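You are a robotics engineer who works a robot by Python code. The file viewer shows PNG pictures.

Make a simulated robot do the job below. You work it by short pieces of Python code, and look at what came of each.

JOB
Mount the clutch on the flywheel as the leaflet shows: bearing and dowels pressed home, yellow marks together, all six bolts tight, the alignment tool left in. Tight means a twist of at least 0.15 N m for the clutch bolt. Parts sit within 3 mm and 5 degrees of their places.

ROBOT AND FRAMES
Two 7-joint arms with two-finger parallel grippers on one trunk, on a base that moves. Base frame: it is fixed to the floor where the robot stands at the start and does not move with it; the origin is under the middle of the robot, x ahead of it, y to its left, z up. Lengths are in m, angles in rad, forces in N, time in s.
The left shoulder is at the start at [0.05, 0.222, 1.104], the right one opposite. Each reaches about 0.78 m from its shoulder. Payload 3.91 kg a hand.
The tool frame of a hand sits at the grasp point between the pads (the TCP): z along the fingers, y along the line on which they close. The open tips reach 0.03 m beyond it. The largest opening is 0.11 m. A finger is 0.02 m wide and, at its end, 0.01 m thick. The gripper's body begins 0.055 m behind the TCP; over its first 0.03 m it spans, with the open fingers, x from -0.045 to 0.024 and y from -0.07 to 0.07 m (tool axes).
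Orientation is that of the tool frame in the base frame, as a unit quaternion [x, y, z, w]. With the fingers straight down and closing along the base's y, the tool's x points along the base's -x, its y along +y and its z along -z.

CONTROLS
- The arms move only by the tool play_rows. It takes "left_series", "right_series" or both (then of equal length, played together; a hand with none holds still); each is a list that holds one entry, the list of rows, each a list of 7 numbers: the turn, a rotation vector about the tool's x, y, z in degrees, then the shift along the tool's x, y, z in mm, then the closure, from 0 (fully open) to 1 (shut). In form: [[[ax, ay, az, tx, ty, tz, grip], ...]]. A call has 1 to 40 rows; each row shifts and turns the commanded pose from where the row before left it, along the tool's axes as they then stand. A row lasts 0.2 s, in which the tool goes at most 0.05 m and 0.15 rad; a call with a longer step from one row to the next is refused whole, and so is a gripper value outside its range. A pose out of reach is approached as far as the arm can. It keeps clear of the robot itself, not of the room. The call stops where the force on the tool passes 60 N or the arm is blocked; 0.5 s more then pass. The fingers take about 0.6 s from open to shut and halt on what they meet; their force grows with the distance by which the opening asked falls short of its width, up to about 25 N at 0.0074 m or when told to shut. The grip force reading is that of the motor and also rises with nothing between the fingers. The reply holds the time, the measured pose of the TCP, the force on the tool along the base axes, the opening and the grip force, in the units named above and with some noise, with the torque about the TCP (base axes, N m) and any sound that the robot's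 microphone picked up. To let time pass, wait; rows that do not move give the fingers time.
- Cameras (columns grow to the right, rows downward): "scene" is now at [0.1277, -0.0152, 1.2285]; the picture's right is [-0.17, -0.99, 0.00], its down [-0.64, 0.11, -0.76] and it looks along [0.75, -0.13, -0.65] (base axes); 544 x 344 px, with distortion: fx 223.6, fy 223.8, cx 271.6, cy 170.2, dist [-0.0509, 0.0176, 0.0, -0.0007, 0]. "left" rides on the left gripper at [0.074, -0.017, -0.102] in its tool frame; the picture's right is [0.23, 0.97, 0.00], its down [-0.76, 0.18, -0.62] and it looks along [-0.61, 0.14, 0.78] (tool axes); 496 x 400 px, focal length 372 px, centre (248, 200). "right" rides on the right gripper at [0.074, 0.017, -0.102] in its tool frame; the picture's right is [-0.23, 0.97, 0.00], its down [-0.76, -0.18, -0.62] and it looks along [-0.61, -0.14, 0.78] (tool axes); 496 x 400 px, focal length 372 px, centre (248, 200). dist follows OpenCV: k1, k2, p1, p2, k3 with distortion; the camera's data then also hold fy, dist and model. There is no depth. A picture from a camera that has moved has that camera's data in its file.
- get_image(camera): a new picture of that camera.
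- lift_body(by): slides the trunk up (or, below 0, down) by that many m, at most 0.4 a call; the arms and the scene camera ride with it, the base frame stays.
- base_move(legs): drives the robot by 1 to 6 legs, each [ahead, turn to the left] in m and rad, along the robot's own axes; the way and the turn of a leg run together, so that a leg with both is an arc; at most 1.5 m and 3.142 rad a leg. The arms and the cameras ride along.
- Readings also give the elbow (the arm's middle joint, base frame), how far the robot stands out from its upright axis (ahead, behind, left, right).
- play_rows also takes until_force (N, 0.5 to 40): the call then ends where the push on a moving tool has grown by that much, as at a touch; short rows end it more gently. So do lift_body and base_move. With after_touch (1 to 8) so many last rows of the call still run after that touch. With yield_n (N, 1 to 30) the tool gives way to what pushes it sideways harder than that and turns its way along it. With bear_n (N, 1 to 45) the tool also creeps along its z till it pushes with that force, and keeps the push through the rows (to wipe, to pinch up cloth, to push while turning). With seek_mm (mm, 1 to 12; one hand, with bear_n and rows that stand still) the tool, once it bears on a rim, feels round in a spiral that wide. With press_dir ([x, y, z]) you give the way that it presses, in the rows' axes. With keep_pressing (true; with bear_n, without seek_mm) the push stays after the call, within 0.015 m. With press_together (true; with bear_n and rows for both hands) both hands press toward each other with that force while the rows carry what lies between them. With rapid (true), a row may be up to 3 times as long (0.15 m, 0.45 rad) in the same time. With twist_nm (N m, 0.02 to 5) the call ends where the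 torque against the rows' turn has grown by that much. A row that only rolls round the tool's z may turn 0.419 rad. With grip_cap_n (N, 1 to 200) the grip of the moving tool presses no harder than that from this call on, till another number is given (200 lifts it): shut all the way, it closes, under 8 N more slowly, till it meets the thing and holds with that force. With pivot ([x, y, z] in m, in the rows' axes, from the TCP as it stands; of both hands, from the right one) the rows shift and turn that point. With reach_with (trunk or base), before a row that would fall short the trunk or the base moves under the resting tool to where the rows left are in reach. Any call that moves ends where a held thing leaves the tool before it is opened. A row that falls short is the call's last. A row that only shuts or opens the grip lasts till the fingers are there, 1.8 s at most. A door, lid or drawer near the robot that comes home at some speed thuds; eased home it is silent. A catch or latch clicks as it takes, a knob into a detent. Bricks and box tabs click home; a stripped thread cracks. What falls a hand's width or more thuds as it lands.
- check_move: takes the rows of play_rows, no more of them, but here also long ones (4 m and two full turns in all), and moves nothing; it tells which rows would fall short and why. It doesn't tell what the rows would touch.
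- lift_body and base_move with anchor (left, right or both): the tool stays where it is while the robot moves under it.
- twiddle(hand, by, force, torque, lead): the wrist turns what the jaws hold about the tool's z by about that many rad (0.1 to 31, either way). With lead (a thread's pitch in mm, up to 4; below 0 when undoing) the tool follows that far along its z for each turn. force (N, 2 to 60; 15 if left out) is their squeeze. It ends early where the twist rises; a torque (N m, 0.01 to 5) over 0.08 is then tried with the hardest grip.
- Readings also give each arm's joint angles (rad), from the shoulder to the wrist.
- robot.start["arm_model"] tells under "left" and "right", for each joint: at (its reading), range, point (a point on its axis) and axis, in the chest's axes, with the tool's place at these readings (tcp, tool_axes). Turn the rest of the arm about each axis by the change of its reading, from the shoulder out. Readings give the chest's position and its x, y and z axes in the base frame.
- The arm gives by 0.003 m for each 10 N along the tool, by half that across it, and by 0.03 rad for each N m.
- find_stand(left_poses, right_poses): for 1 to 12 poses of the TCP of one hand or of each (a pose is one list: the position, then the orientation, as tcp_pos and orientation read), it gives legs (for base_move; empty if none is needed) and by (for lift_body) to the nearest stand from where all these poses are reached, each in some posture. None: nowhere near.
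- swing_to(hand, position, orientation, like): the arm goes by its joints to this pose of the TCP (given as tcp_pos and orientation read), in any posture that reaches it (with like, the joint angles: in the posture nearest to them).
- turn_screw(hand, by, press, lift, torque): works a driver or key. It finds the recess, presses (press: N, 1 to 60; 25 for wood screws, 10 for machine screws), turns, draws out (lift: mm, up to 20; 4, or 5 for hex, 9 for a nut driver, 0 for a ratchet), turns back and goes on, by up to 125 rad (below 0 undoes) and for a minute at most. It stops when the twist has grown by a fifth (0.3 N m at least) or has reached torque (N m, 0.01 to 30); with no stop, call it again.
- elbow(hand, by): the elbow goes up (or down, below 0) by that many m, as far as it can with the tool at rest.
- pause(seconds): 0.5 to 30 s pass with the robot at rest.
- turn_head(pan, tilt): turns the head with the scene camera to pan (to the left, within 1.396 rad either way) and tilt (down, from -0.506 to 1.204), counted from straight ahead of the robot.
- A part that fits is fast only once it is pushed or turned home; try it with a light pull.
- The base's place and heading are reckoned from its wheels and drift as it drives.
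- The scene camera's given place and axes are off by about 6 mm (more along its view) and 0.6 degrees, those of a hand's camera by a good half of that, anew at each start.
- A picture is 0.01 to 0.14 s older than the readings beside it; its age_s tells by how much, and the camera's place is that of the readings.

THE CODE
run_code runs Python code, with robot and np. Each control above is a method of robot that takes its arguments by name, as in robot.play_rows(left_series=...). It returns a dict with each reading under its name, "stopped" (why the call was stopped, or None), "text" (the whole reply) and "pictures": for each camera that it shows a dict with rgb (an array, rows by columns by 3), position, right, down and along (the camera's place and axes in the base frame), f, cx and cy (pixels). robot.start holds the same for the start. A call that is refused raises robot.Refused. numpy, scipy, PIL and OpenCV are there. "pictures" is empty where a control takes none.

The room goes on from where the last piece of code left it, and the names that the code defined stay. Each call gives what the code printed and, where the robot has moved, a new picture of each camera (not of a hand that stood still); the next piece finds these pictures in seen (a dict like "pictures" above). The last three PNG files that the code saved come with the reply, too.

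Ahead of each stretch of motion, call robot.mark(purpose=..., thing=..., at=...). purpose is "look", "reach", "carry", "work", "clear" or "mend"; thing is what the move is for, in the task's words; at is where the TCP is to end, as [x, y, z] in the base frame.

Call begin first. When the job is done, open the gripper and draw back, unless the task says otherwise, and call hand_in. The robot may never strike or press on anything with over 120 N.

Request:
begin()

```text
The code runs in /workdir/runs/start0.
clock: 0.0
left_tcp_pos: [0.4025, -0.0239, 1.1346]
left_orientation: [-0.001, 1.0, -0.001, 0.0]
left_ft_force: [-0.3, 1.0, 0.4]
left_torque: [0.0, -0.02, 0.01]
left_gripper_width: 0.1101
left_grasp_force: 0.1
left_joint angles: [2.004, 0.11, -1.388, 1.337, -1.189, 1.876, -1.813]
left_elbow: [0.3161, 0.2353, 1.2321]
right_tcp_pos: [0.2898, -0.2809, 1.0903]
right_orientation: [0.001, 1.0, 0.0, 0.0]
right_ft_force: [-1.1, -0.1, 0.1]
right_torque: [0.01, 0.02, -0.02]
right_gripper_width: 0.1101
right_grasp_force: 0.1
right_joint angles: [-0.106, 2.061, 0.599, 2.192, -0.904, 1.628, -2.321]
right_elbow: [0.084, -0.4794, 1.2528]
trunk travel left (down, up): [-0.346, 0.137]
robot x, y, heading: [0.0002, -0.0024, -0.001]
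stands out: [0.448, 0.293, 0.298, 0.553]
chest position: [-0.0002, 0.0, 1.1043]
chest axes: [[1.0, 0.0, 0.0], [0.0, 1.0, 0.0], [0.0, 0.0, 1.0]]
head pan, tilt: [-0.171, 0.71]
at 0 s; pictures: scene, right, left
```

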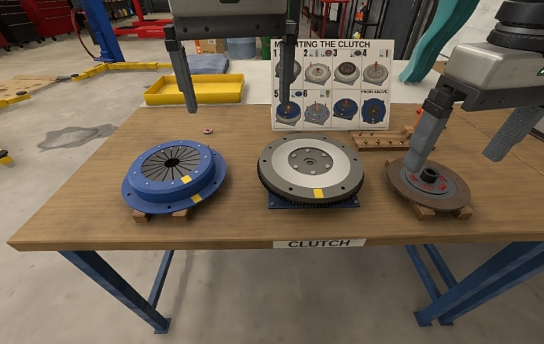

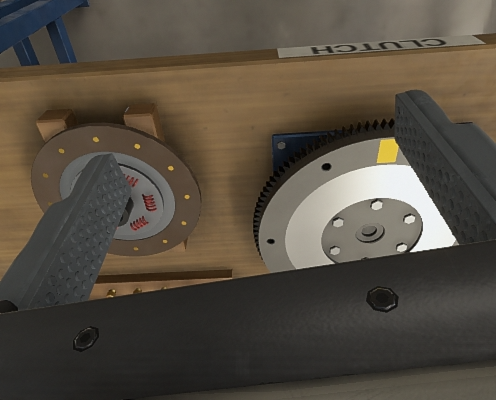

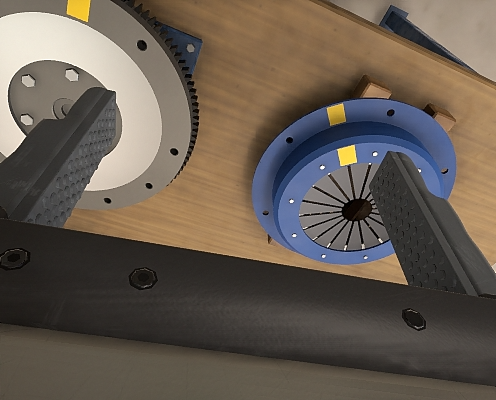

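```python
from PIL import Image
import cv2, json
print(robot.start.keys())
for k,p in robot.start['pictures'].items():
    print(k,{a:(b if a!='rgb' else b.shape) for a,b in p.items()})
print(robot.start['arm_model'])
def save(rgb,name,box=None,s=3):
    im=Image.fromarray(np.asarray(rgb).astype(np.uint8))
    if box: im=im.crop(box)
    im=im.resize((int(im.width*s),int(im.height*s)),Image.BICUBIC); im.save(name)
S=robot.start['pictures']
save(S['scene']['rgb'],'a.png',(260,30,410,140),8)
save(S['scene']['rgb'],'b.png',(0,60,544,260),3)
print([m for m in dir(robot) if not m.startswith('_')])
```

```text
dict_keys(['stopped', 'text', 'clock', 'left_tcp_pos', 'left_orientation', 'left_ft_force', 'left_torque', 'left_gripper_width', 'left_grasp_force', 'left_joint angles', 'left_elbow', 'right_tcp_pos', 'right_orientation', 'right_ft_force', 'right_torque', 'right_gripper_width', 'right_grasp_force', 'right_joint angles', 'right_elbow', 'trunk travel left (down, up)', 'robot x, y, heading', 'stands out', 'chest position', 'chest axes', 'head pan, tilt', 'pictures', 'arm_model'])
scene {'position': array([ 0.1277, -0.0152,  1.2285]), 'right': array([-0.171 , -0.9853,  0.    ]), 'down': array([-0.6422,  0.1115, -0.7584]), 'along': array([ 0.7472, -0.1297, -0.6518]), 'f': 223.6, 'cx': 271.6, 'cy': 170.2, 'fy': 223.8, 'dist': array([-0.0509,  0.0176,  0.    , -0.0007,  0.    ]), 'model': 'radial', 'age_s': 0.102, 'rgb': (344, 544, 3)}
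right {'position': array([ 0.2156, -0.2636,  1.1926]), 'right': array([2.290e-01, 9.735e-01, 5.000e-04]), 'down': array([ 0.7601, -0.1792,  0.6246]), 'along': array([ 0.6082, -0.1425, -0.7809]), 'f': 371.5, 'cx': 248.0, 'cy': 200.0, 'age_s': 0.096, 'rgb': (400, 496, 3)}
left {'position': array([ 0.3292, -0.0423,  1.2352]), 'right': array([-0.2272,  0.9739,  0.0012]), 'down': array([0.7615, 0.1768, 0.6236]), 'along': array([ 0.6071,  0.1426, -0.7818]), 'f': 371.5, 'cx': 248.0, 'cy': 200.0, 'age_s': 0.091, 'rgb': (400, 496, 3)}
{'left': {'at': [2.00294, 0.10943, -1.38823, 1.33692, -1.18787, 1.87623, -1.81427], 'range': [[-1.15192, 2.96706], [-0.40143, 2.56563], [-2.56563, 2.56563], [0.03491, 2.51327], [-2.86234, 2.86234], [-2.00713, 2.00713], [-3.00197, 3.00197]], 'point': [[0.05, 0.1578, 0.0], [0.05, 0.2222, 0.0], [0.1306, 0.232, 0.0372], [0.3191, 0.2352, 0.1281], [0.3577, 0.1566, 0.1629], [0.4028, -0.0247, 0.2218], [0.4028, -0.0247, 0.1668]], 'axis': [[0.0, -1.0, 0.0], [-0.4188, 0.0, 0.9081], [-0.9027, -0.1092, -0.4163], [0.4298, -0.1805, -0.8847], [-0.23, 0.9256, -0.3006], [0.9705, 0.2412, 0.0], [0.0, 0.0, 1.0]], 'slides': [False, False, False, False, False, False, False], 'tcp': [0.4028, -0.0247, 0.0318], 'tool_axes': [[-1.0, -0.0002, 0.0], [-0.0002, 1.0, 0.0], [0.0, 0.0, -1.0]]}, 'right': {'at': [-0.10629, 2.06106, 0.59865, 2.19178, -0.90426, 1.62822, -2.32111], 'range': [[-1.15192, 2.96706], [-0.40143, 2.56563], [-2.56563, 2.56563], [0.03491, 2.51327], [-2.86234, 2.86234], [-2.00713, 2.00713], [-3.00197, 3.00197]], 'point': [[0.05, -0.1578, 0.0], [0.05, -0.2222, 0.0], [0.0545, -0.301, 0.0418], [0.0824, -0.4795, 0.1474], [0.1562, -0.4236, 0.1652], [0.2897, -0.2808, 0.1766], [0.2898, -0.2807, 0.1216]], 'axis': [[0.0, -1.0, 0.0], [-0.9943, 0.0, 0.1062], [0.05, -0.8823,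 0.4681], [-0.483, 0.3889, 0.7845], [0.6819, 0.7291, 0.0583], [-0.7304, 0.683, -0.0002], [0.0008, 0.0006, -1.0]], 'slides': [False, False, False, False, False, False, False], 'tcp': [0.2899, -0.2807, -0.0134], 'tool_axes': [[-1.0, 0.0016, -0.0008], [0.0016, 1.0, 0.0006], [0.0008, 0.0006, -1.0]]}}
['Refused', 'start']
at 0 s; pictures: a.png, b.png
```

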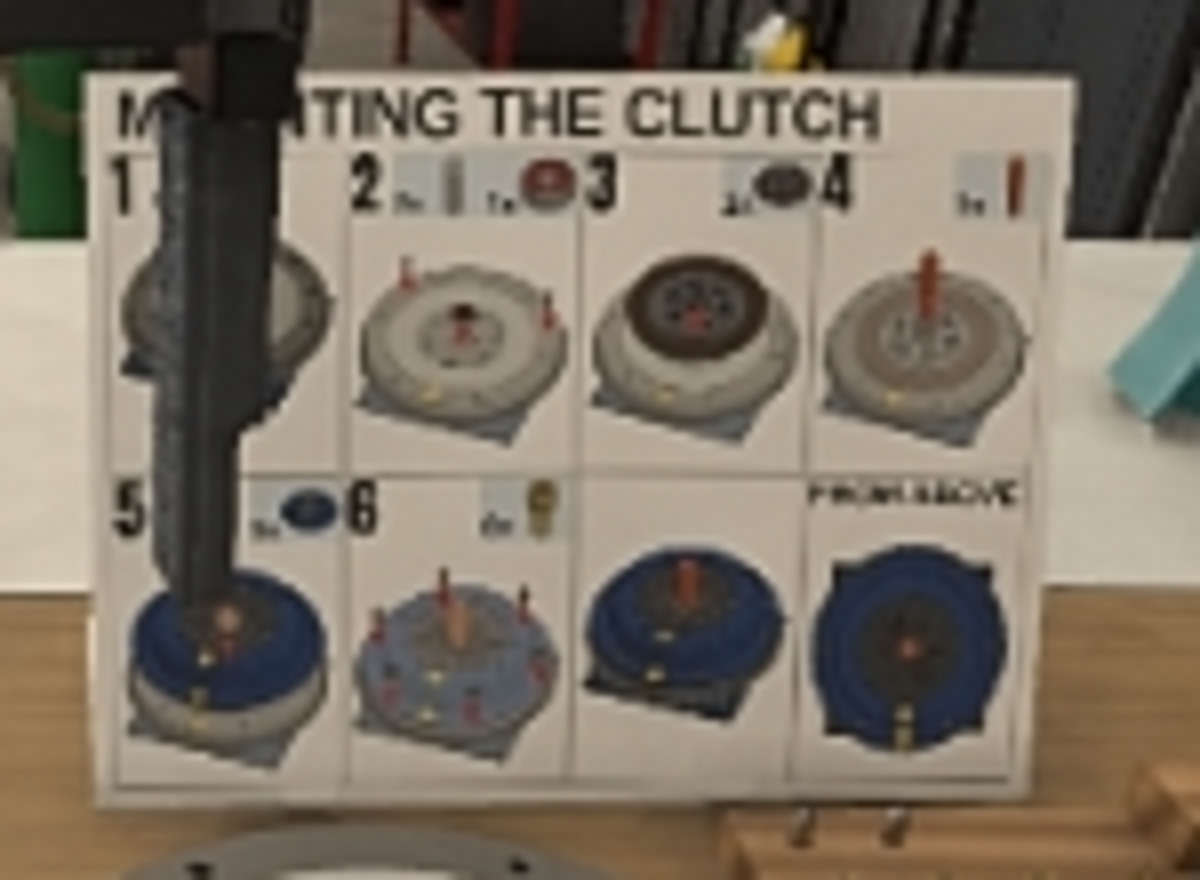

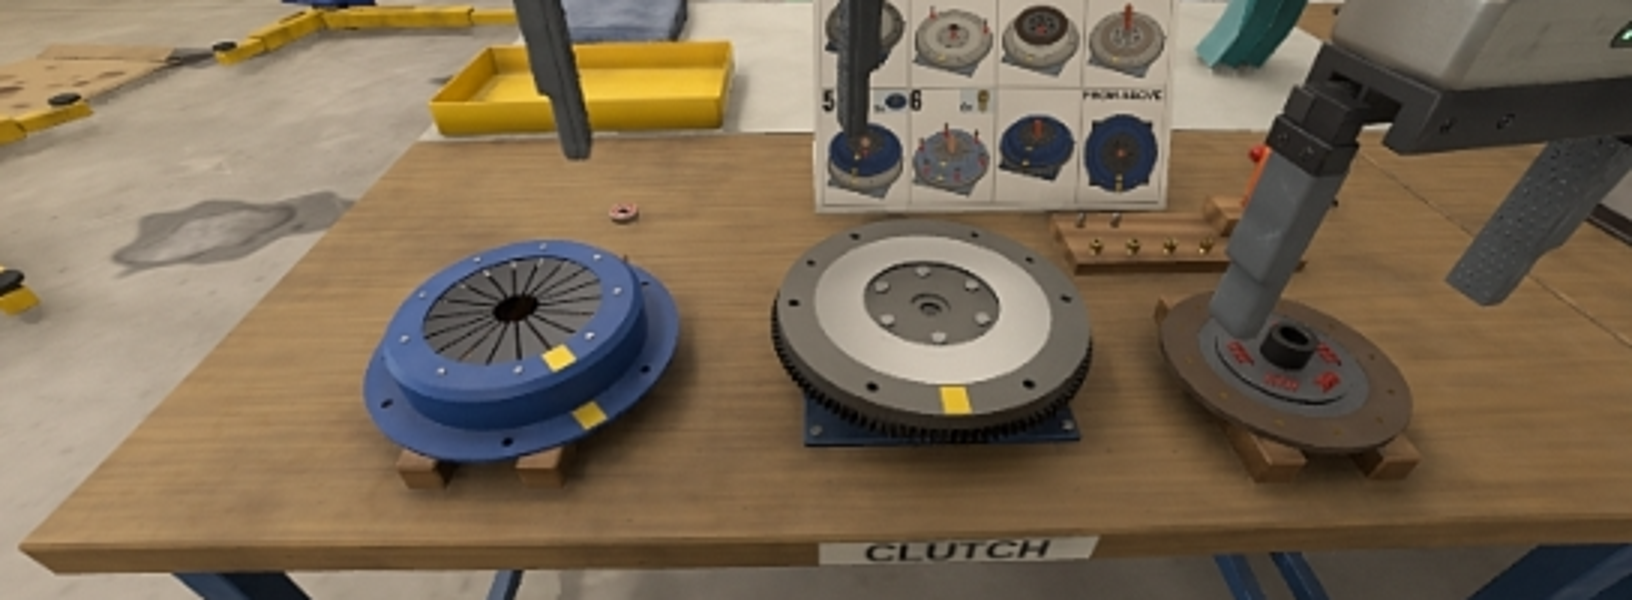

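```python
def grab(cam,n=6):
    ps=[robot.get_image(camera=cam) for _ in range(n)]
    p=dict(ps[-1]['pictures'][cam])
    p['rgb']=np.mean([q['pictures'][cam]['rgb'].astype(float) for q in ps],0)
    return p
r=robot.get_image(camera='scene'); print(r.keys(), r['text'])
P0={c:grab(c) for c in ['scene','left','right']}
save(P0['scene']['rgb'],'a.png',(340,90,490,230),8)
save(P0['left']['rgb'],'b.png',(0,0,496,280),3)
save(P0['right']['rgb'],'c.png',(0,20,496,320),3)
```

```text
dict_keys(['stopped', 'text', 'taken', 'pictures']) taken
at 0 s; pictures: a.png, b.png, c.png
```

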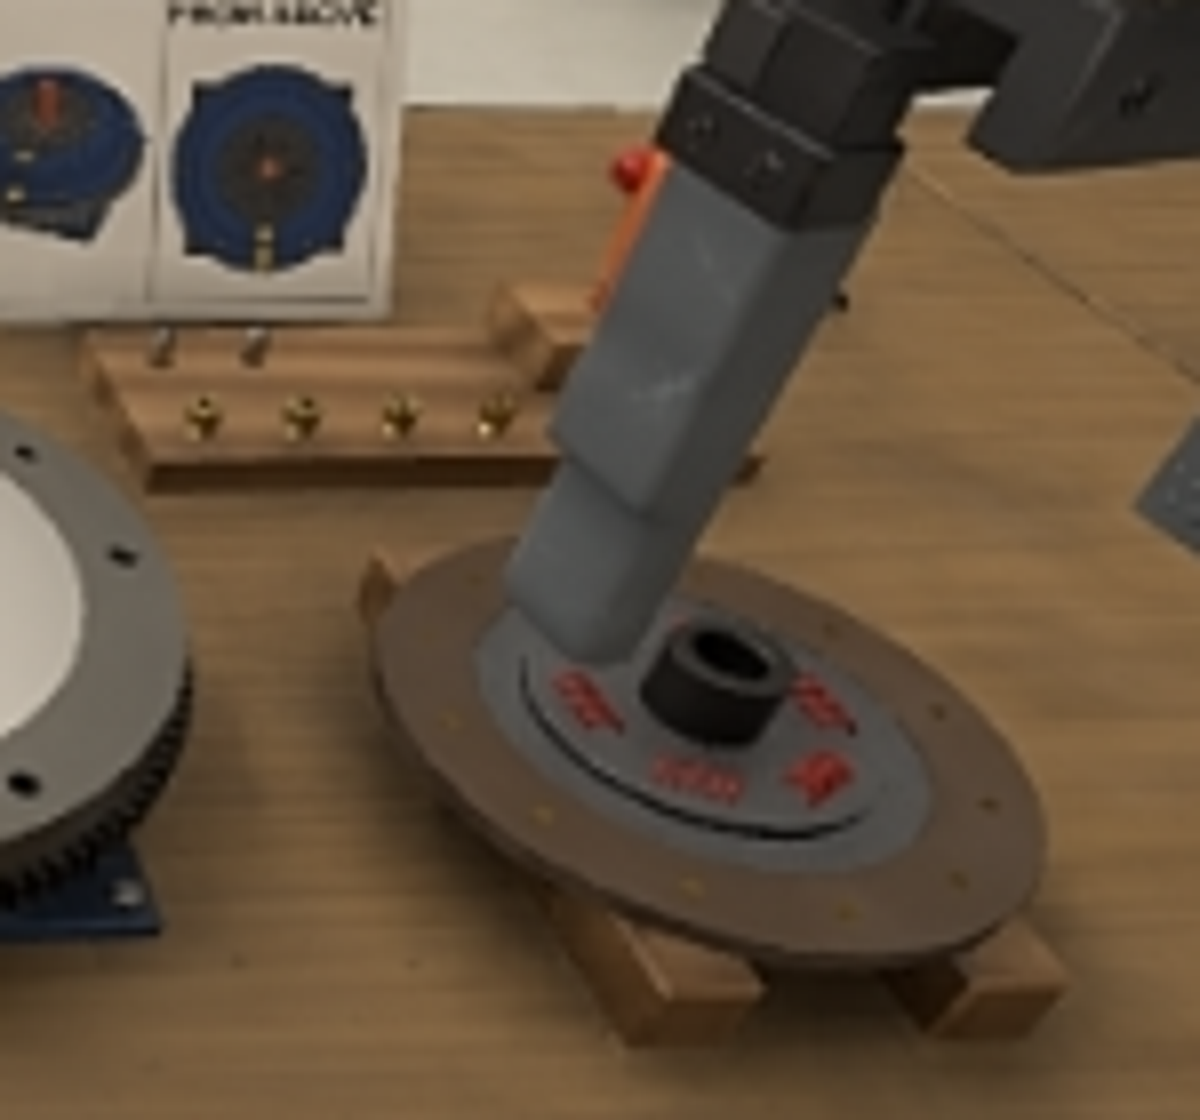

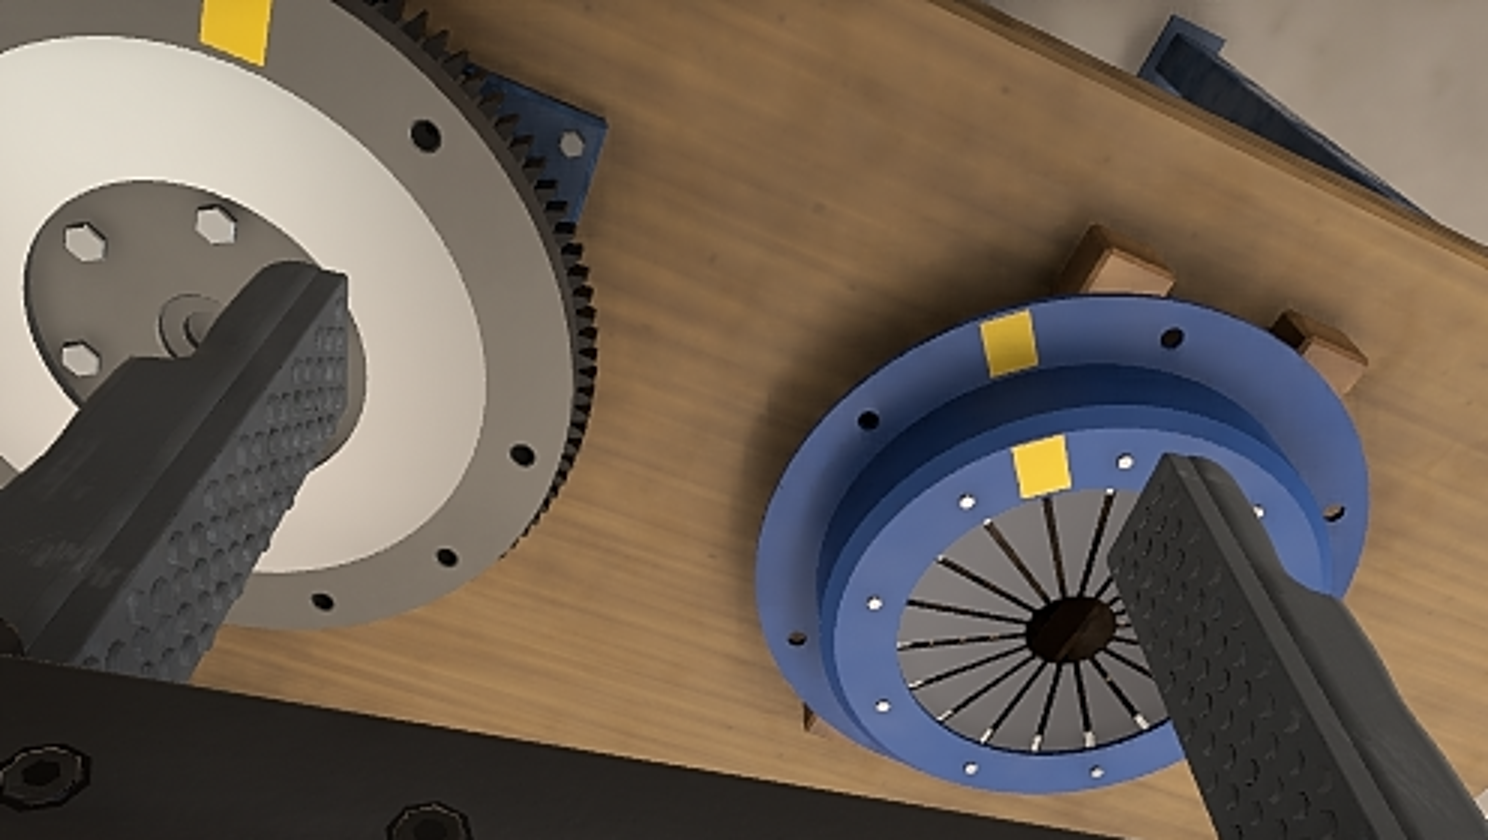

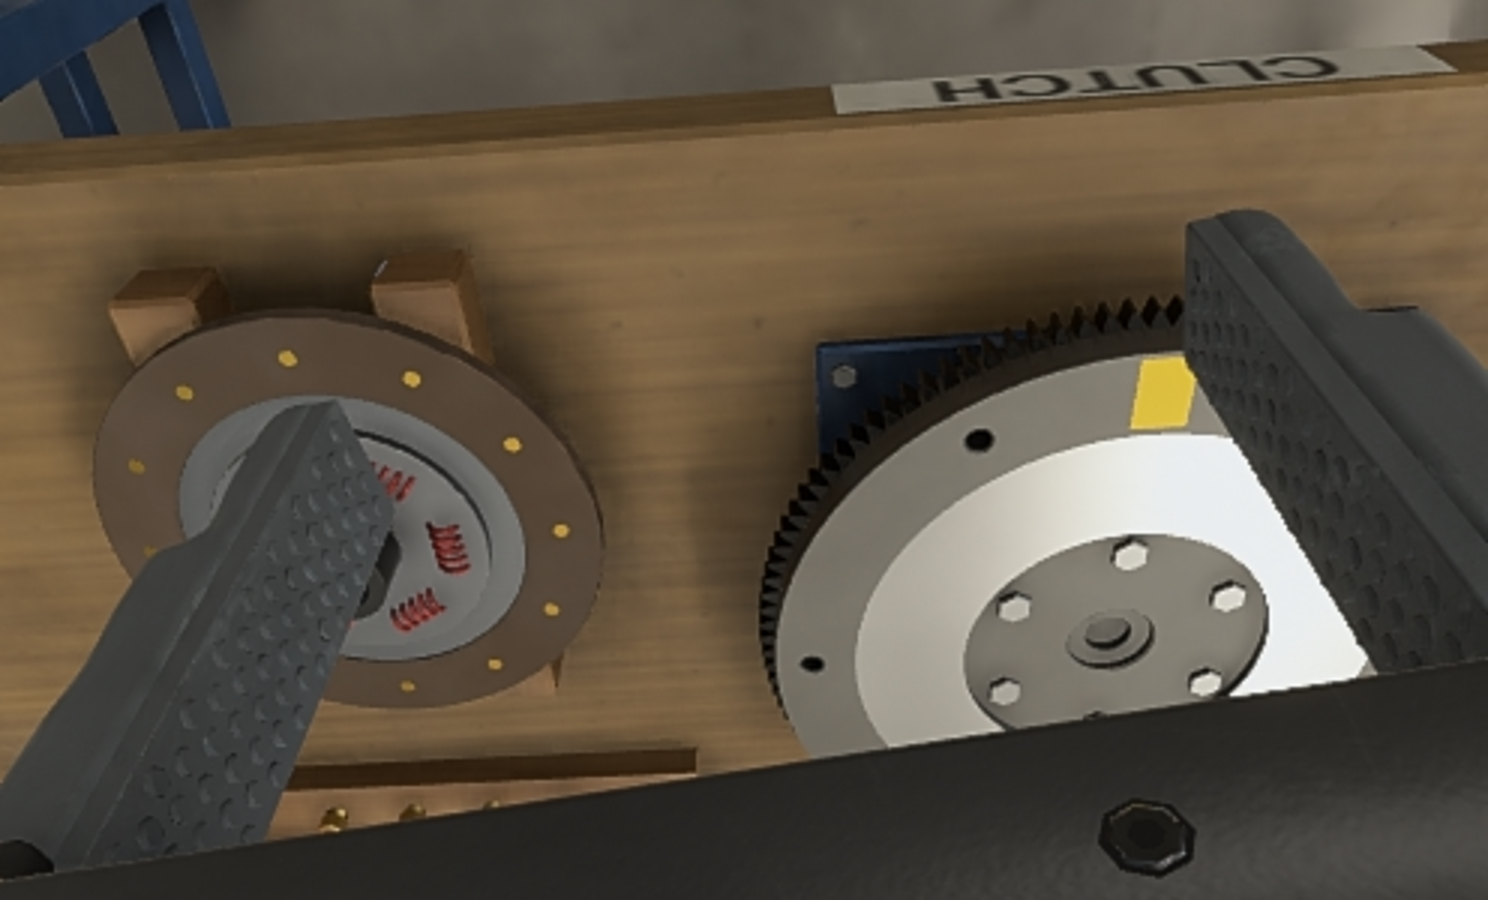

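```python
from scipy.spatial.transform import Rotation as Rot
from scipy.optimize import least_squares
from PIL import ImageDraw
np.set_printoptions(precision=4,suppress=True,linewidth=160)
def camR(p):
    M=np.array([p['right'],p['down'],p['along']]).T
    U,_,Vt=np.linalg.svd(M); return U@Vt
def Kof(p): return np.array([[p['f'],0,p['cx']],[0,p.get('fy',p['f']),p['cy']],[0,0,1.]])
def ray(p,uv):
    uv=np.array(uv,float)
    if 'dist' in p:
        n=cv2.undistortPoints(uv.reshape(1,1,2),Kof(p),np.array(p['dist'],float)).ravel()
    else: n=(uv-[p['cx'],p['cy']])/p['f']
    d=camR(p)@np.array([n[0],n[1],1]); return np.array(p['position'],float),d/np.linalg.norm(d)
def proj(p,X):
    X=np.array(X,float); one=X.ndim==1; X=np.atleast_2d(X)
    c=(X-p['position'])@camR(p)
    x=c[:,0]/c[:,2]; y=c[:,1]/c[:,2]
    if 'dist' in p:
        k1,k2,p1,p2,k3=p['dist']; r2=x*x+y*y; g=1+k1*r2+k2*r2**2+k3*r2**3
        x,y=x*g+2*p1*x*y+p2*(r2+2*x*x), y*g+p1*(r2+2*y*y)+2*p2*x*y
    o=np.c_[p['f']*x+p['cx'],p.get('fy',p['f'])*y+p['cy']]
    return o[0] if one else o
def onz(p,uv,z):
    o,d=ray(p,uv); return o+d*(z-o[2])/d[2]
def tri(*obs):
    A=np.zeros((3,3));b=np.zeros(3);rs=[]
    for p,uv in obs:
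        o,d=ray(p,uv);M=np.eye(3)-np.outer(d,d);A+=M;b+=M@o;rs.append((o,M))
    X=np.linalg.solve(A,b)
    return X,[round(float(np.linalg.norm(M@(X-o)))*1000,1) for o,M in rs]
def zoom(p,name,box,s=8,pts=None,step=10,gain=1):
    rgb=p['rgb'] if isinstance(p,dict) else p
    im=Image.fromarray(np.clip(np.asarray(rgb,float)*gain,0,255).astype(np.uint8)).crop(box)
    im=im.resize((int(im.width*s),int(im.height*s)),Image.BICUBIC); d=ImageDraw.Draw(im)
    for x in range((box[0]//step+1)*step,box[2],step):
        X=(x-box[0]+.5)*s; d.line([(X,0),(X,8)],fill=(0,255,0)); d.text((X+2,8),str(x),fill=(0,255,0))
        for y in range((box[1]//step+1)*step,box[3],step):
            Y=(y-box[1]+.5)*s; d.point([(X,Y),(X+1,Y),(X,Y+1),(X-1,Y),(X,Y-1)],fill=(0,255,0))
    for y in range((box[1]//step+1)*step,box[3],step):
        Y=(y-box[1]+.5)*s; d.line([(0,Y),(8,Y)],fill=(0,255,0)); d.text((10,Y-5),str(y),fill=(0,255,0))
    if pts is not None:
        for u,v in np.atleast_2d(pts):
            X=(u-box[0]+.5)*s;Y=(v-box[1]+.5)*s; d.ellipse([X-1.5,Y-1.5,X+1.5,Y+1.5],fill=(255,0,255))
    im.save(name)
def blob(p,uv,r=4,dark=True):
    g=np.asarray(p['rgb'],float).mean(2)
    u,v=uv
    for _ in range(3):
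        x0,y0=int(round(u))-r,int(round(v))-r
        w=g[y0:y0+2*r+1,x0:x0+2*r+1]
        if not dark: w=-w
        bg=np.median(np.r_[w[0],w[-1],w[:,0],w[:,-1]]); m=np.clip(bg-w-0.25*(bg-w.min()),0,None)
        yy,xx=np.mgrid[y0:y0+2*r+1,x0:x0+2*r+1]
        u,v=(m*xx).sum()/m.sum(),(m*yy).sum()/m.sum()
    return np.array([u,v])
s_,l_,r_=P0['scene'],P0['left'],P0['right']
sh=[blob(s_,(x/3,60+y/3),3) for x,y in [(872,386),(793,302),(810,263),(855,236),(974,234),(1029,260),(1066,298),(1028,384)]]
lh=[blob(l_,(x/3,y/3),7) for x,y in [(426,135),(522,455),(447,557),(323,601)]]
rh=[blob(r_,(x/3,20+y/3),7) for x,y in [(812,663),(979,439)]]
print(sh,lh,rh)
for i in range(4): print(tri((s_,sh[i]),(l_,lh[i])))
for i in range(2): print(tri((s_,sh[6+i]),(r_,rh[i])))
zoom(s_,'a.png',(250,120,380,220),10,sh)
zoom(s_,'b.png',(110,115,240,230),10)
```

```text
[array([290.2562, 188.6049]), array([264.0902, 160.5181]), array([269.7845, 147.1475]), array([284.5164, 138.3637]), array([324.4208, 137.8813]), array([342.5739, 146.1435]), array([354.8823, 159.1409]), array([342.4481, 187.5958])] [array([141.5838,  44.849 ]), array([173.8325, 151.3157]), array([148.5746, 185.3971]), array([107.2182, 200.0807])] [array([270.4502, 240.8917]), array([326.0257, 166.3323])]
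(array([ 0.4445, -0.1102,  0.8958]), [0.5, 0.5])
(array([ 0.5457, -0.0706,  0.897 ]), [1.1, 1.1])
(array([ 0.5946, -0.0929,  0.8997]), [1.4, 1.4])
(array([ 0.6233, -0.1373,  0.9034]), [1.0, 1.0])
(array([ 0.5423, -0.3105,  0.8679]), [3.5, 3.5])
(array([ 0.4447, -0.2327,  0.8723]), [3.7, 3.7])
at 0 s; pictures: a.png, b.png
```

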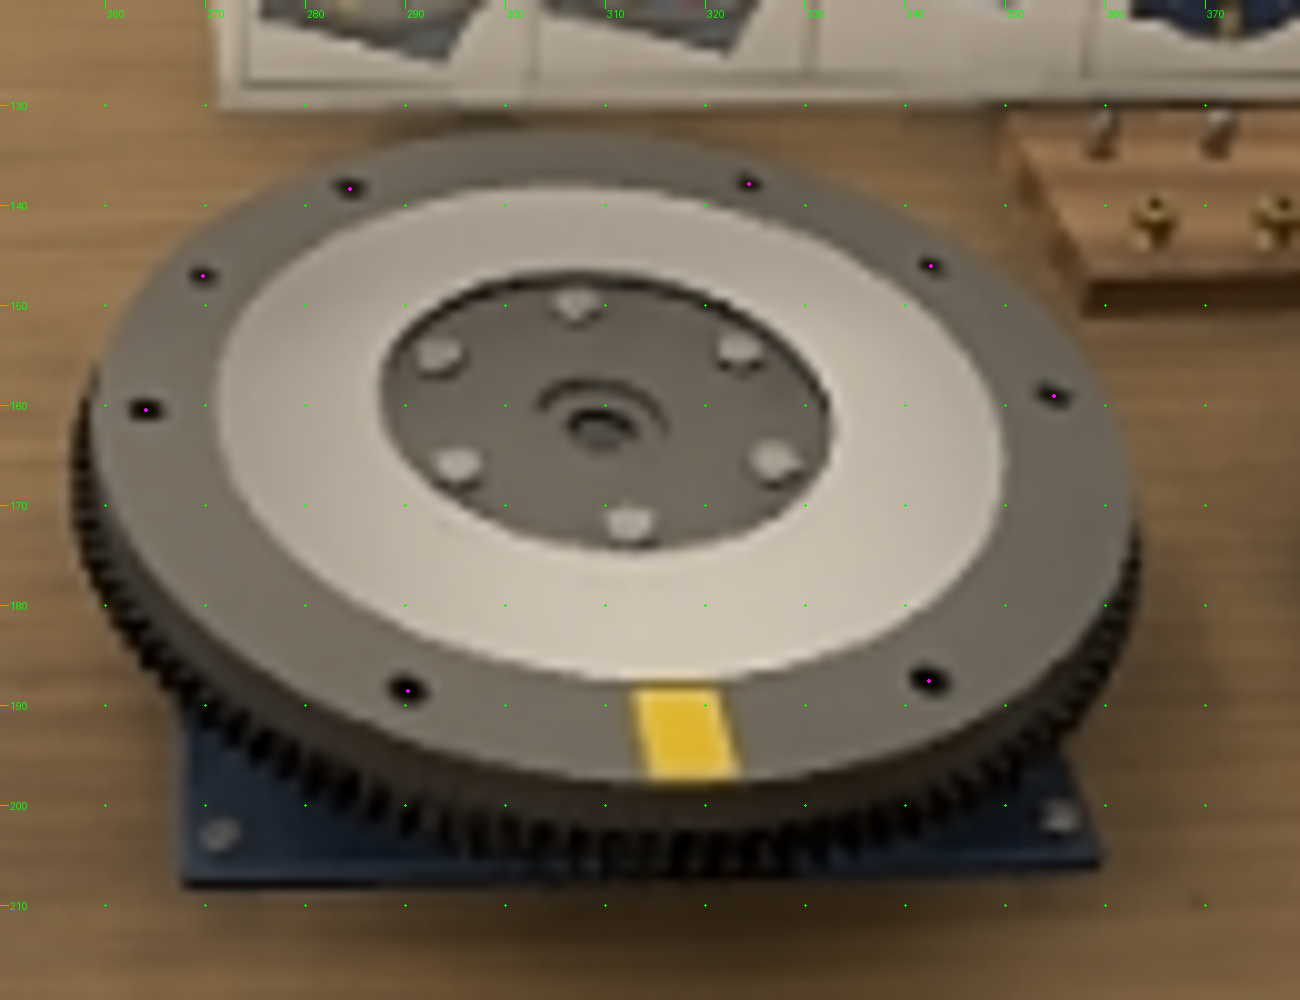

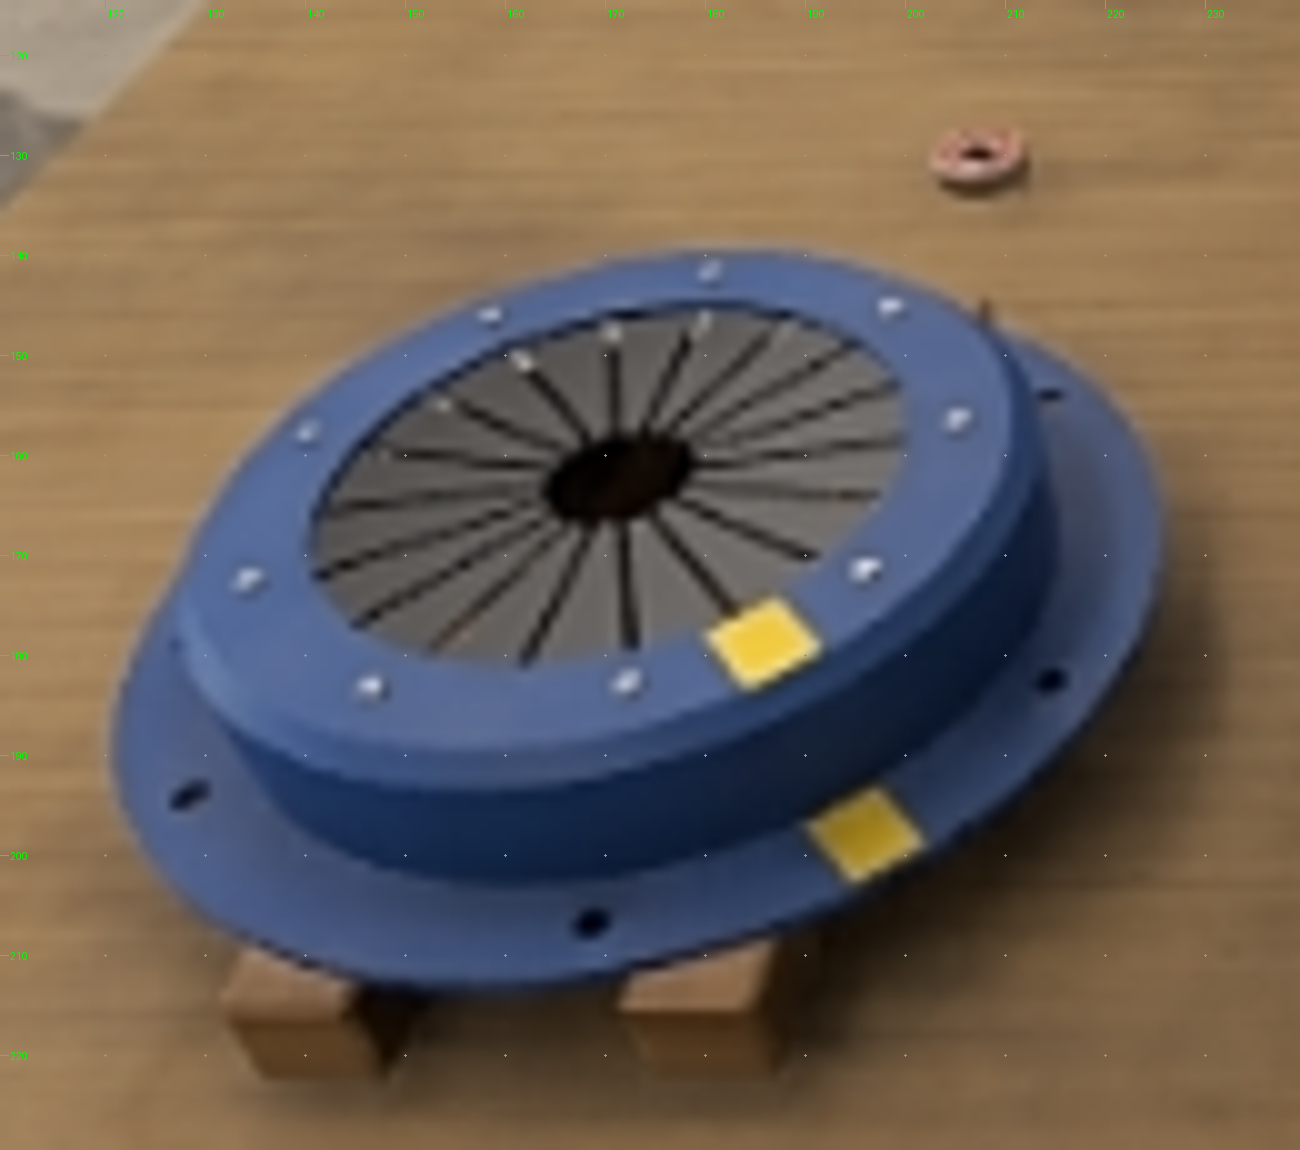

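```python
zoom(l_,'a.png',(0,0,210,220),6)
zoom(l_,'b.png',(240,60,470,280),6)
zoom(r_,'c.png',(240,80,470,280),6)
```

```text
at 0 s; pictures: a.png, b.png, c.png
```

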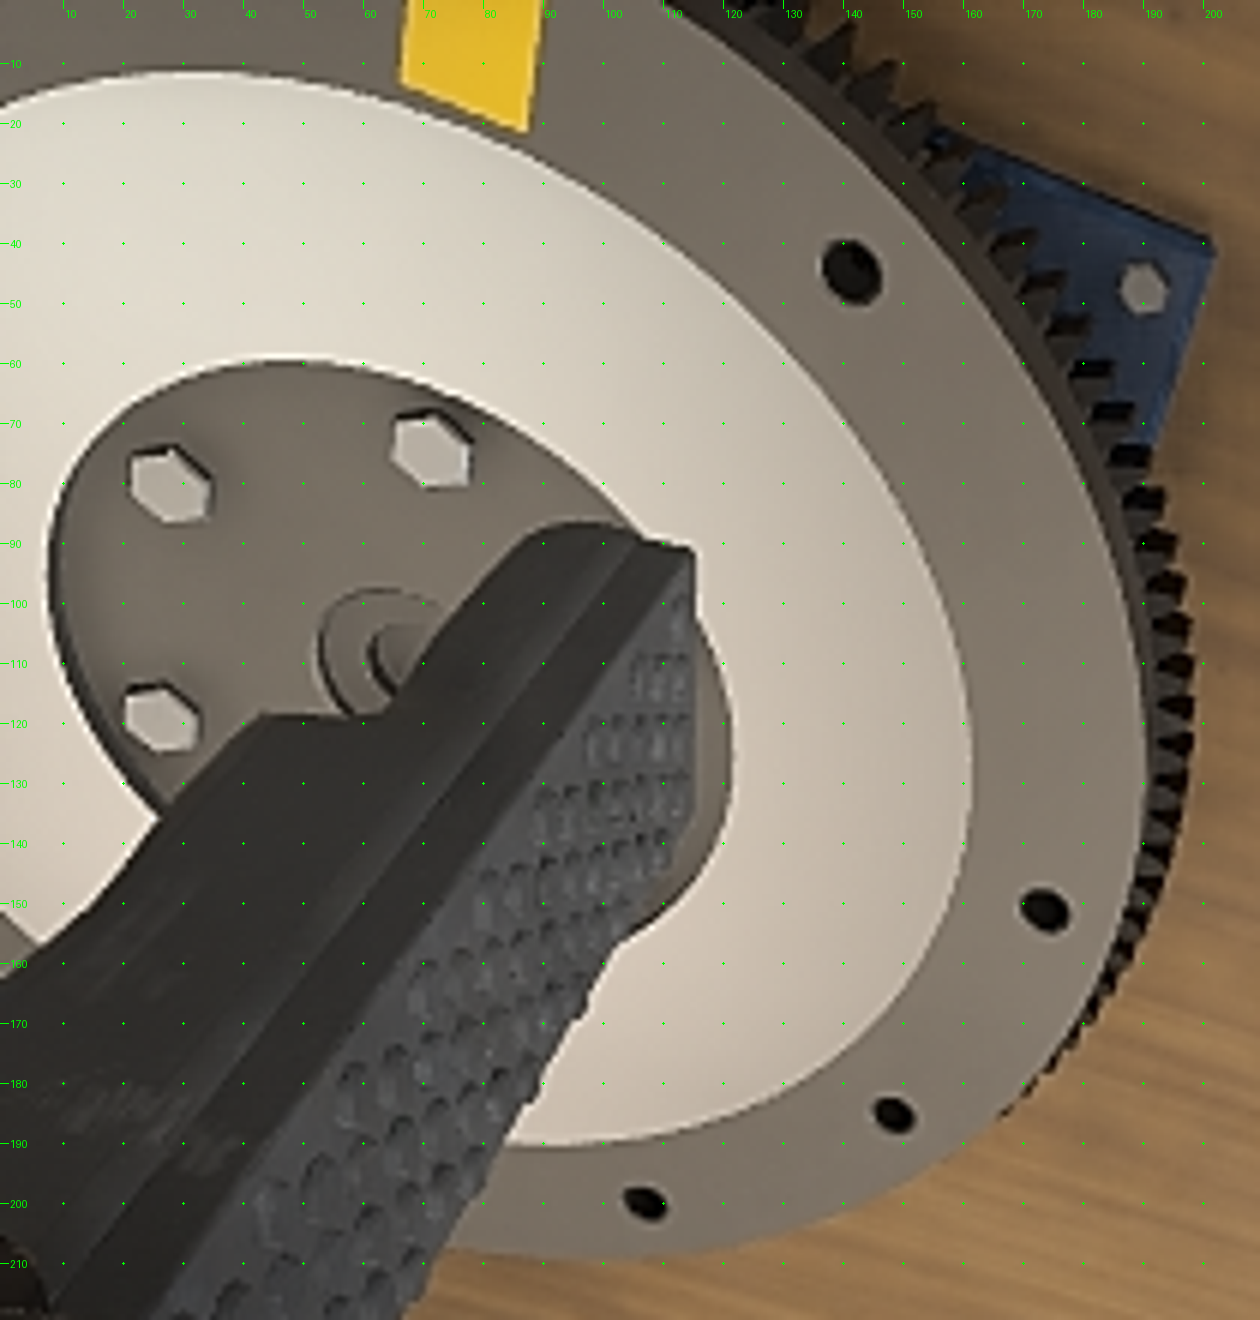

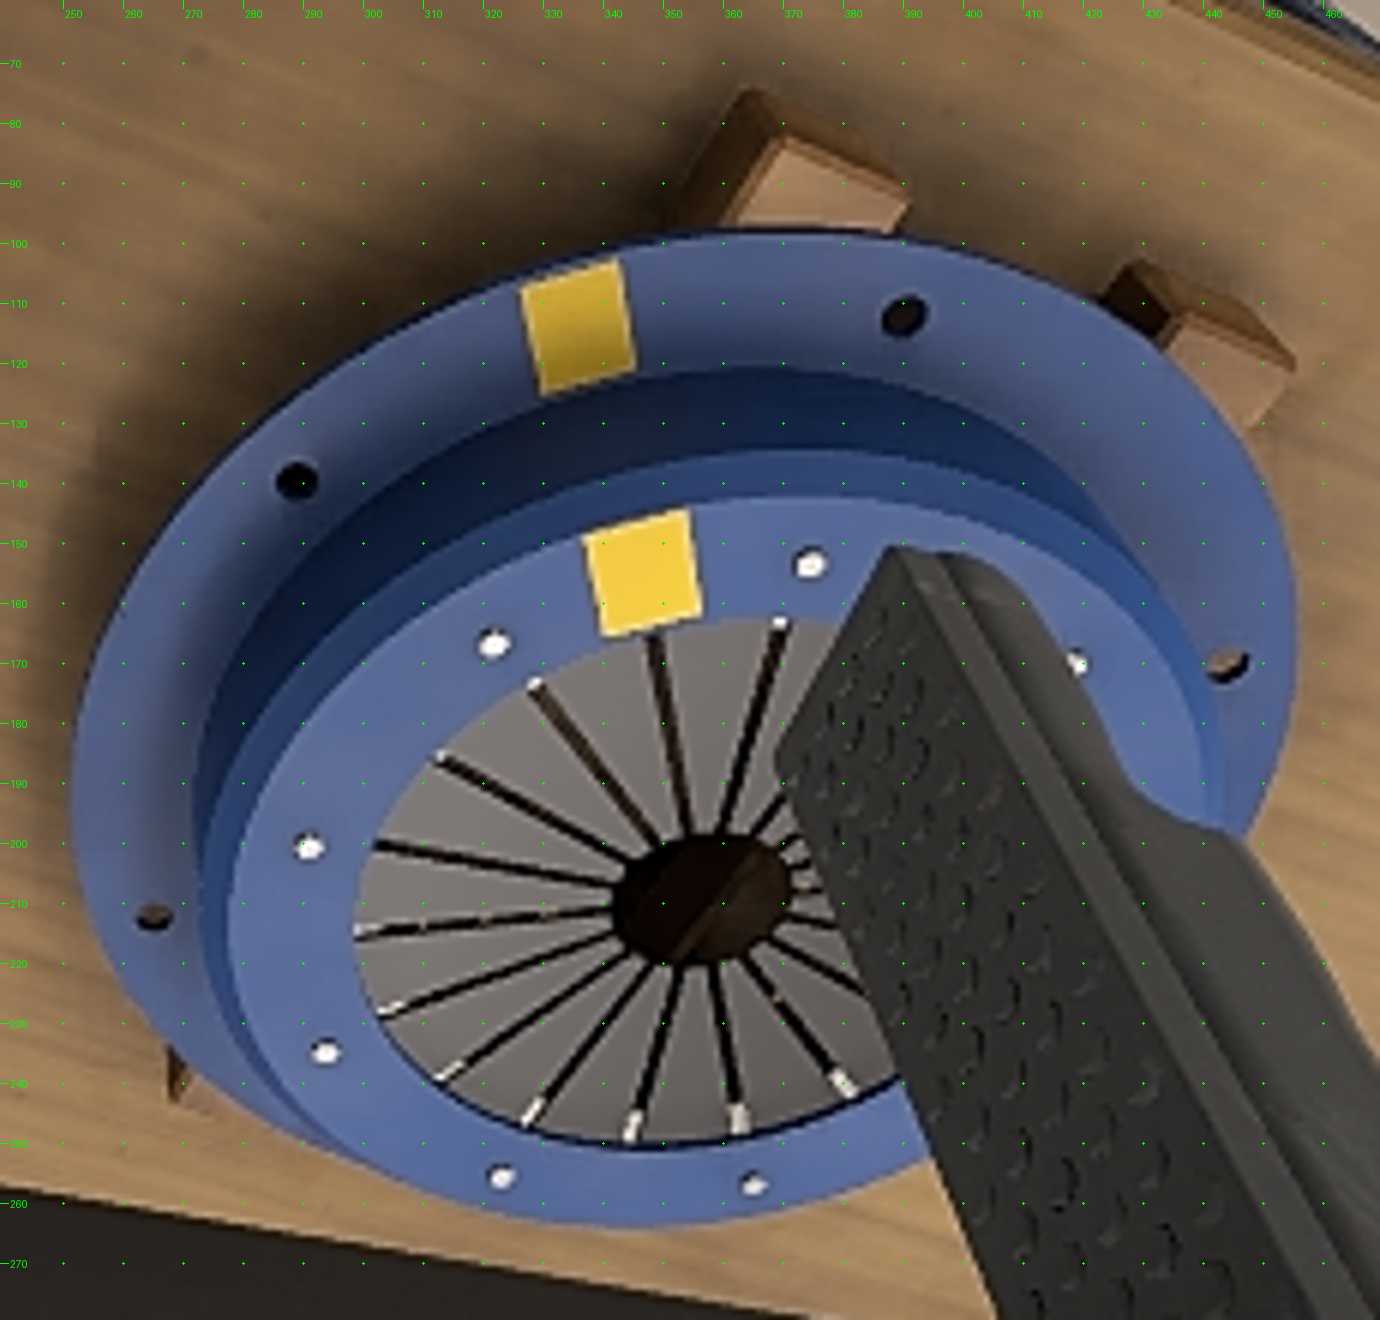

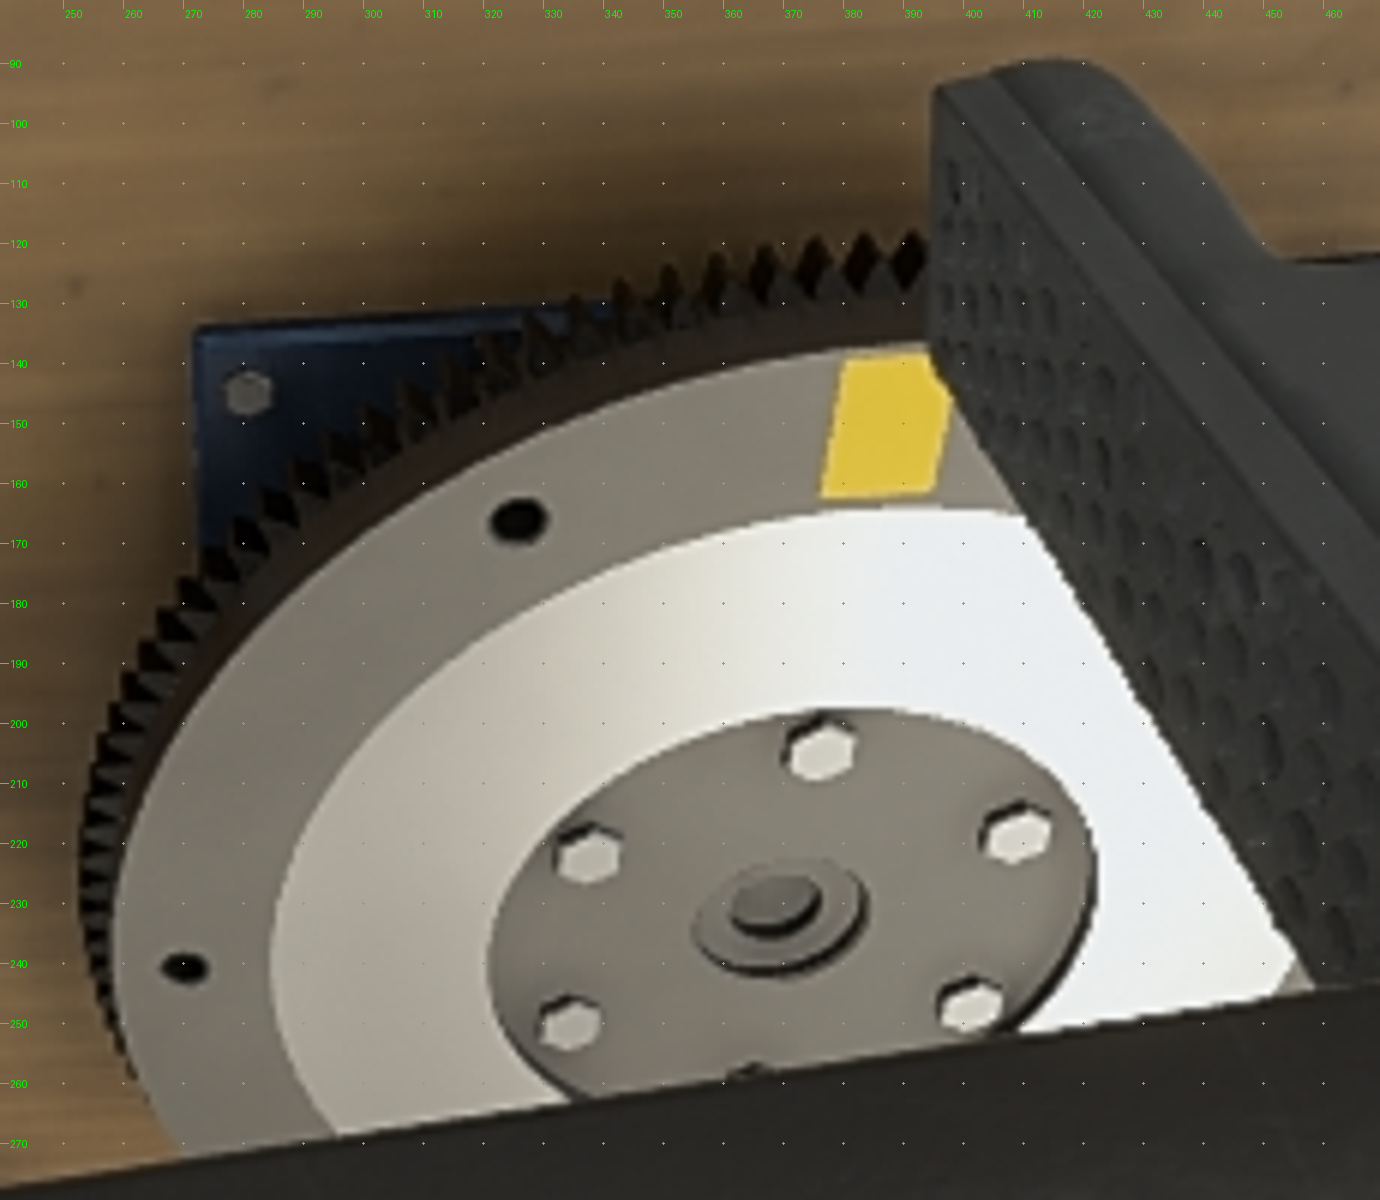

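```python
for c in P0: P0[c]['cam']=c
CAL={c:np.zeros(6) for c in P0}
def fix(p,cal=None):
    c=(CAL if cal is None else cal)[p['cam']]; q=dict(p); R=camR(p)
    q['position']=np.array(p['position'])+R@c[:3]; R2=R@Rot.from_rotvec(c[3:]).as_matrix()
    q['right'],q['down'],q['along']=R2.T; return q
OBS=[]
hang={'h0':150,'h1':90,'d0':60,'h2':30,'h3':-30,'d1':-60,'h4':-90,'h5':-150}
for n,uv in zip(hang,sh): OBS.append((s_,n,uv))
for n,uv in zip(hang,lh): OBS.append((l_,n,uv))
for n,uv in zip(['h4','h5'],rh): OBS.append((r_,n,uv))
for n,uv in dict(x180=(312.3,171.6),x120=(295.2,165.8),x60=(293.3,154.8),x0=(307,149.5),x300=(323.3,154.2),x240=(327,165.2)).items(): OBS.append((s_,n,blob(s_,uv,3,False) if 0 else np.array(uv)))
for n,uv in dict(x180=(71.6,75.2),x240=(28,80.8),x300=(26.6,119.6)).items(): OBS.append((l_,n,np.array(uv)))
for n,uv in dict(x180=(376.2,205),x240=(337.5,222.3),x300=(334.4,250.2),x60=(401.2,247.4),x120=(408.8,218.8)).items(): OBS.append((r_,n,np.array(uv)))
OBS+= [(s_,'y1',(312.7,188.5)),(s_,'y2',(321.3,188.3)),(l_,'y1',(87.3,21.5)),(l_,'y2',(66,13.3)),(r_,'y1',(395,161.3)),(r_,'y2',(376.2,162.2)),
 (s_,'pl',(271.4,202.7)),(l_,'pl',(190,47.6)),(s_,'pr',(355.5,201)),(r_,'pr',(280.8,145))]
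for n,a,b in [('c1',(214.5,182.5),(288.8,139.6)),('c2',(168.6,206.7),(390,112)),('c3',(128.3,194),(444,170.4))]:
    OBS+=[(s_,n,a),(l_,n,b)]
for n,a,b in [('v1',(195.9,171.3),(321.8,166.5)),('v2',(172.2,182.6),(374.5,153.4)),('v3',(205.2,156.3),(291,200.6)),('v4',(198.5,145),(293.7,234.8)),('v5',(180.4,141.6),(323,255.6)),('v6',(158.4,145.9),(365,256.8))]:
    OBS+=[(s_,n,a),(l_,n,b)]
FW=np.array([0.54,-0.185,0.89,0.115,0.0,0,0])
def fwpt(n,fw=None):
    fw=FW if fw is None else fw
    a=np.radians(hang[n])+fw[4]+(fw[5] if n=='d0' else fw[6] if n=='d1' else 0)
    return np.array([fw[0]+fw[3]*np.cos(a),fw[1]+fw[3]*np.sin(a),fw[2]])
def bundle(OBS,groups=(),verbose=True):
    global FW
    names=sorted({n for _,n,_ in OBS if n not in hang})
    X0=[tri(*[(fix(p),uv) for p,m,uv in OBS if m==n])[0] for n in names]
    cams=list(CAL)
    x0=np.r_[np.concatenate([CAL[c] for c in cams]),FW,np.ravel(X0)]
    def res(x):
        cal={c:x[6*i:6*i+6] for i,c in enumerate(cams)}; fw=x[18:25]; X=dict(zip(names,x[25:].reshape(-1,3)))
        fx={}; o=[]
        for p,n,uv in OBS:
            if id(p) not in fx: fx[id(p)]=fix(p,cal)
            o+=list((proj(fx[id(p)],fwpt(n,fw) if n in hang else X[n])-uv)/0.35)
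        for c in cams:
            k=1 if c=='scene' else .55
            o+=list(cal[c][:3]/(k*np.array([.004,.004,.007])))+list(cal[c][3:]/(k*np.radians(.4)))
        for g in groups:
            z=np.array([X[n][2] for n in names if n.startswith(g)]); o+=list((z-z.mean())/.0003)
        return np.array(o)
    s=least_squares(res,x0,x_scale=0.001); x=s.x
    for i,c in enumerate(cams): CAL[c]=x[6*i:6*i+6]
    FW=x[18:25]; sd=np.sqrt(np.diag(np.linalg.inv(s.jac.T@s.jac)))
    if verbose: print('cost',s.cost*2,len(s.fun),'FW',FW,sd[18:25]); print(CAL)
    return dict(zip(names,x[25:].reshape(-1,3)))
X=bundle(OBS,('x','c','v','p'))
for k,v in X.items(): print(k,v)
sf=fix(s_)
zt=X['pl'][2]-0.01
for n,uv,z in [('bearing',(207.3,129.7),zt+.008),('dowel1',(359.8,131.5),zt+.03),('dowel2',(371.5,131.5),zt+.03),('bolt1',(365,140),zt+.025),('bolt4',(402,140),zt+.025),('tool',(413,130),zt+.04),('edgeL',(7,243),zt),('edgeR',(540,232),zt),('leafL',(272,130.5),zt),('leafR',(388,130),zt),('hub',(431,172),zt+.05)]:
    print(n,onz(sf,uv,z))
```

```text
cost 23.327450247138756 147 FW [ 0.5431 -0.1912  0.8782  0.1161 -0.1605  0.0002  0.0046] [0.0044 0.0019 0.0051 0.0015 0.0031 0.0048 0.0104]
{'scene': array([ 0.0031,  0.0016, -0.0067, -0.0062,  0.0033,  0.0092]), 'left': array([-0.0006,  0.0018, -0.0029, -0.0028, -0.0052, -0.003 ]), 'right': array([ 0.0012, -0.0014,  0.0042,  0.0008,  0.0038, -0.0013])}
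c1 [0.5312 0.0515 0.8524]
c2 [0.4718 0.1512 0.8525]
c3 [0.5287 0.2527 0.8525]
pl [ 0.4605 -0.0774  0.8308]
pr [ 0.4285 -0.2735  0.8308]
v1 [0.5351 0.0878 0.8912]
v2 [0.5059 0.1375 0.8912]
v3 [0.5898 0.0688 0.8912]
v4 [0.6435 0.089  0.8912]
v5 [0.6717 0.1397 0.8912]
v6 [0.6608 0.1962 0.8912]
x0 [ 0.5889 -0.1982  0.8768]
x120 [ 0.5274 -0.1487  0.8768]
x180 [ 0.4985 -0.184   0.8768]
x240 [ 0.5144 -0.2269  0.8768]
x300 [ 0.5594 -0.234   0.8767]
x60 [ 0.5726 -0.1558  0.8767]
y1 [ 0.4432 -0.1659  0.8797]
y2 [ 0.4403 -0.184   0.8797]
bearing [0.8306 0.0839 0.8288]
dowel1 [ 0.6879 -0.4116  0.8508]
dowel2 [ 0.6811 -0.4499  0.8508]
bolt1 [ 0.6453 -0.4088  0.8458]
bolt4 [ 0.6243 -0.5261  0.8458]
tool [ 0.6512 -0.5791  0.8608]
edgeL [0.4595 0.4884 0.8208]
edgeR [ 0.277  -0.637   0.8208]
leafL [ 0.7951 -0.1396  0.8208]
leafR [ 0.7242 -0.5486  0.8208]
hub [ 0.4496 -0.4774  0.8708]
at 0 s; pictures: none, as the robot has not moved
```

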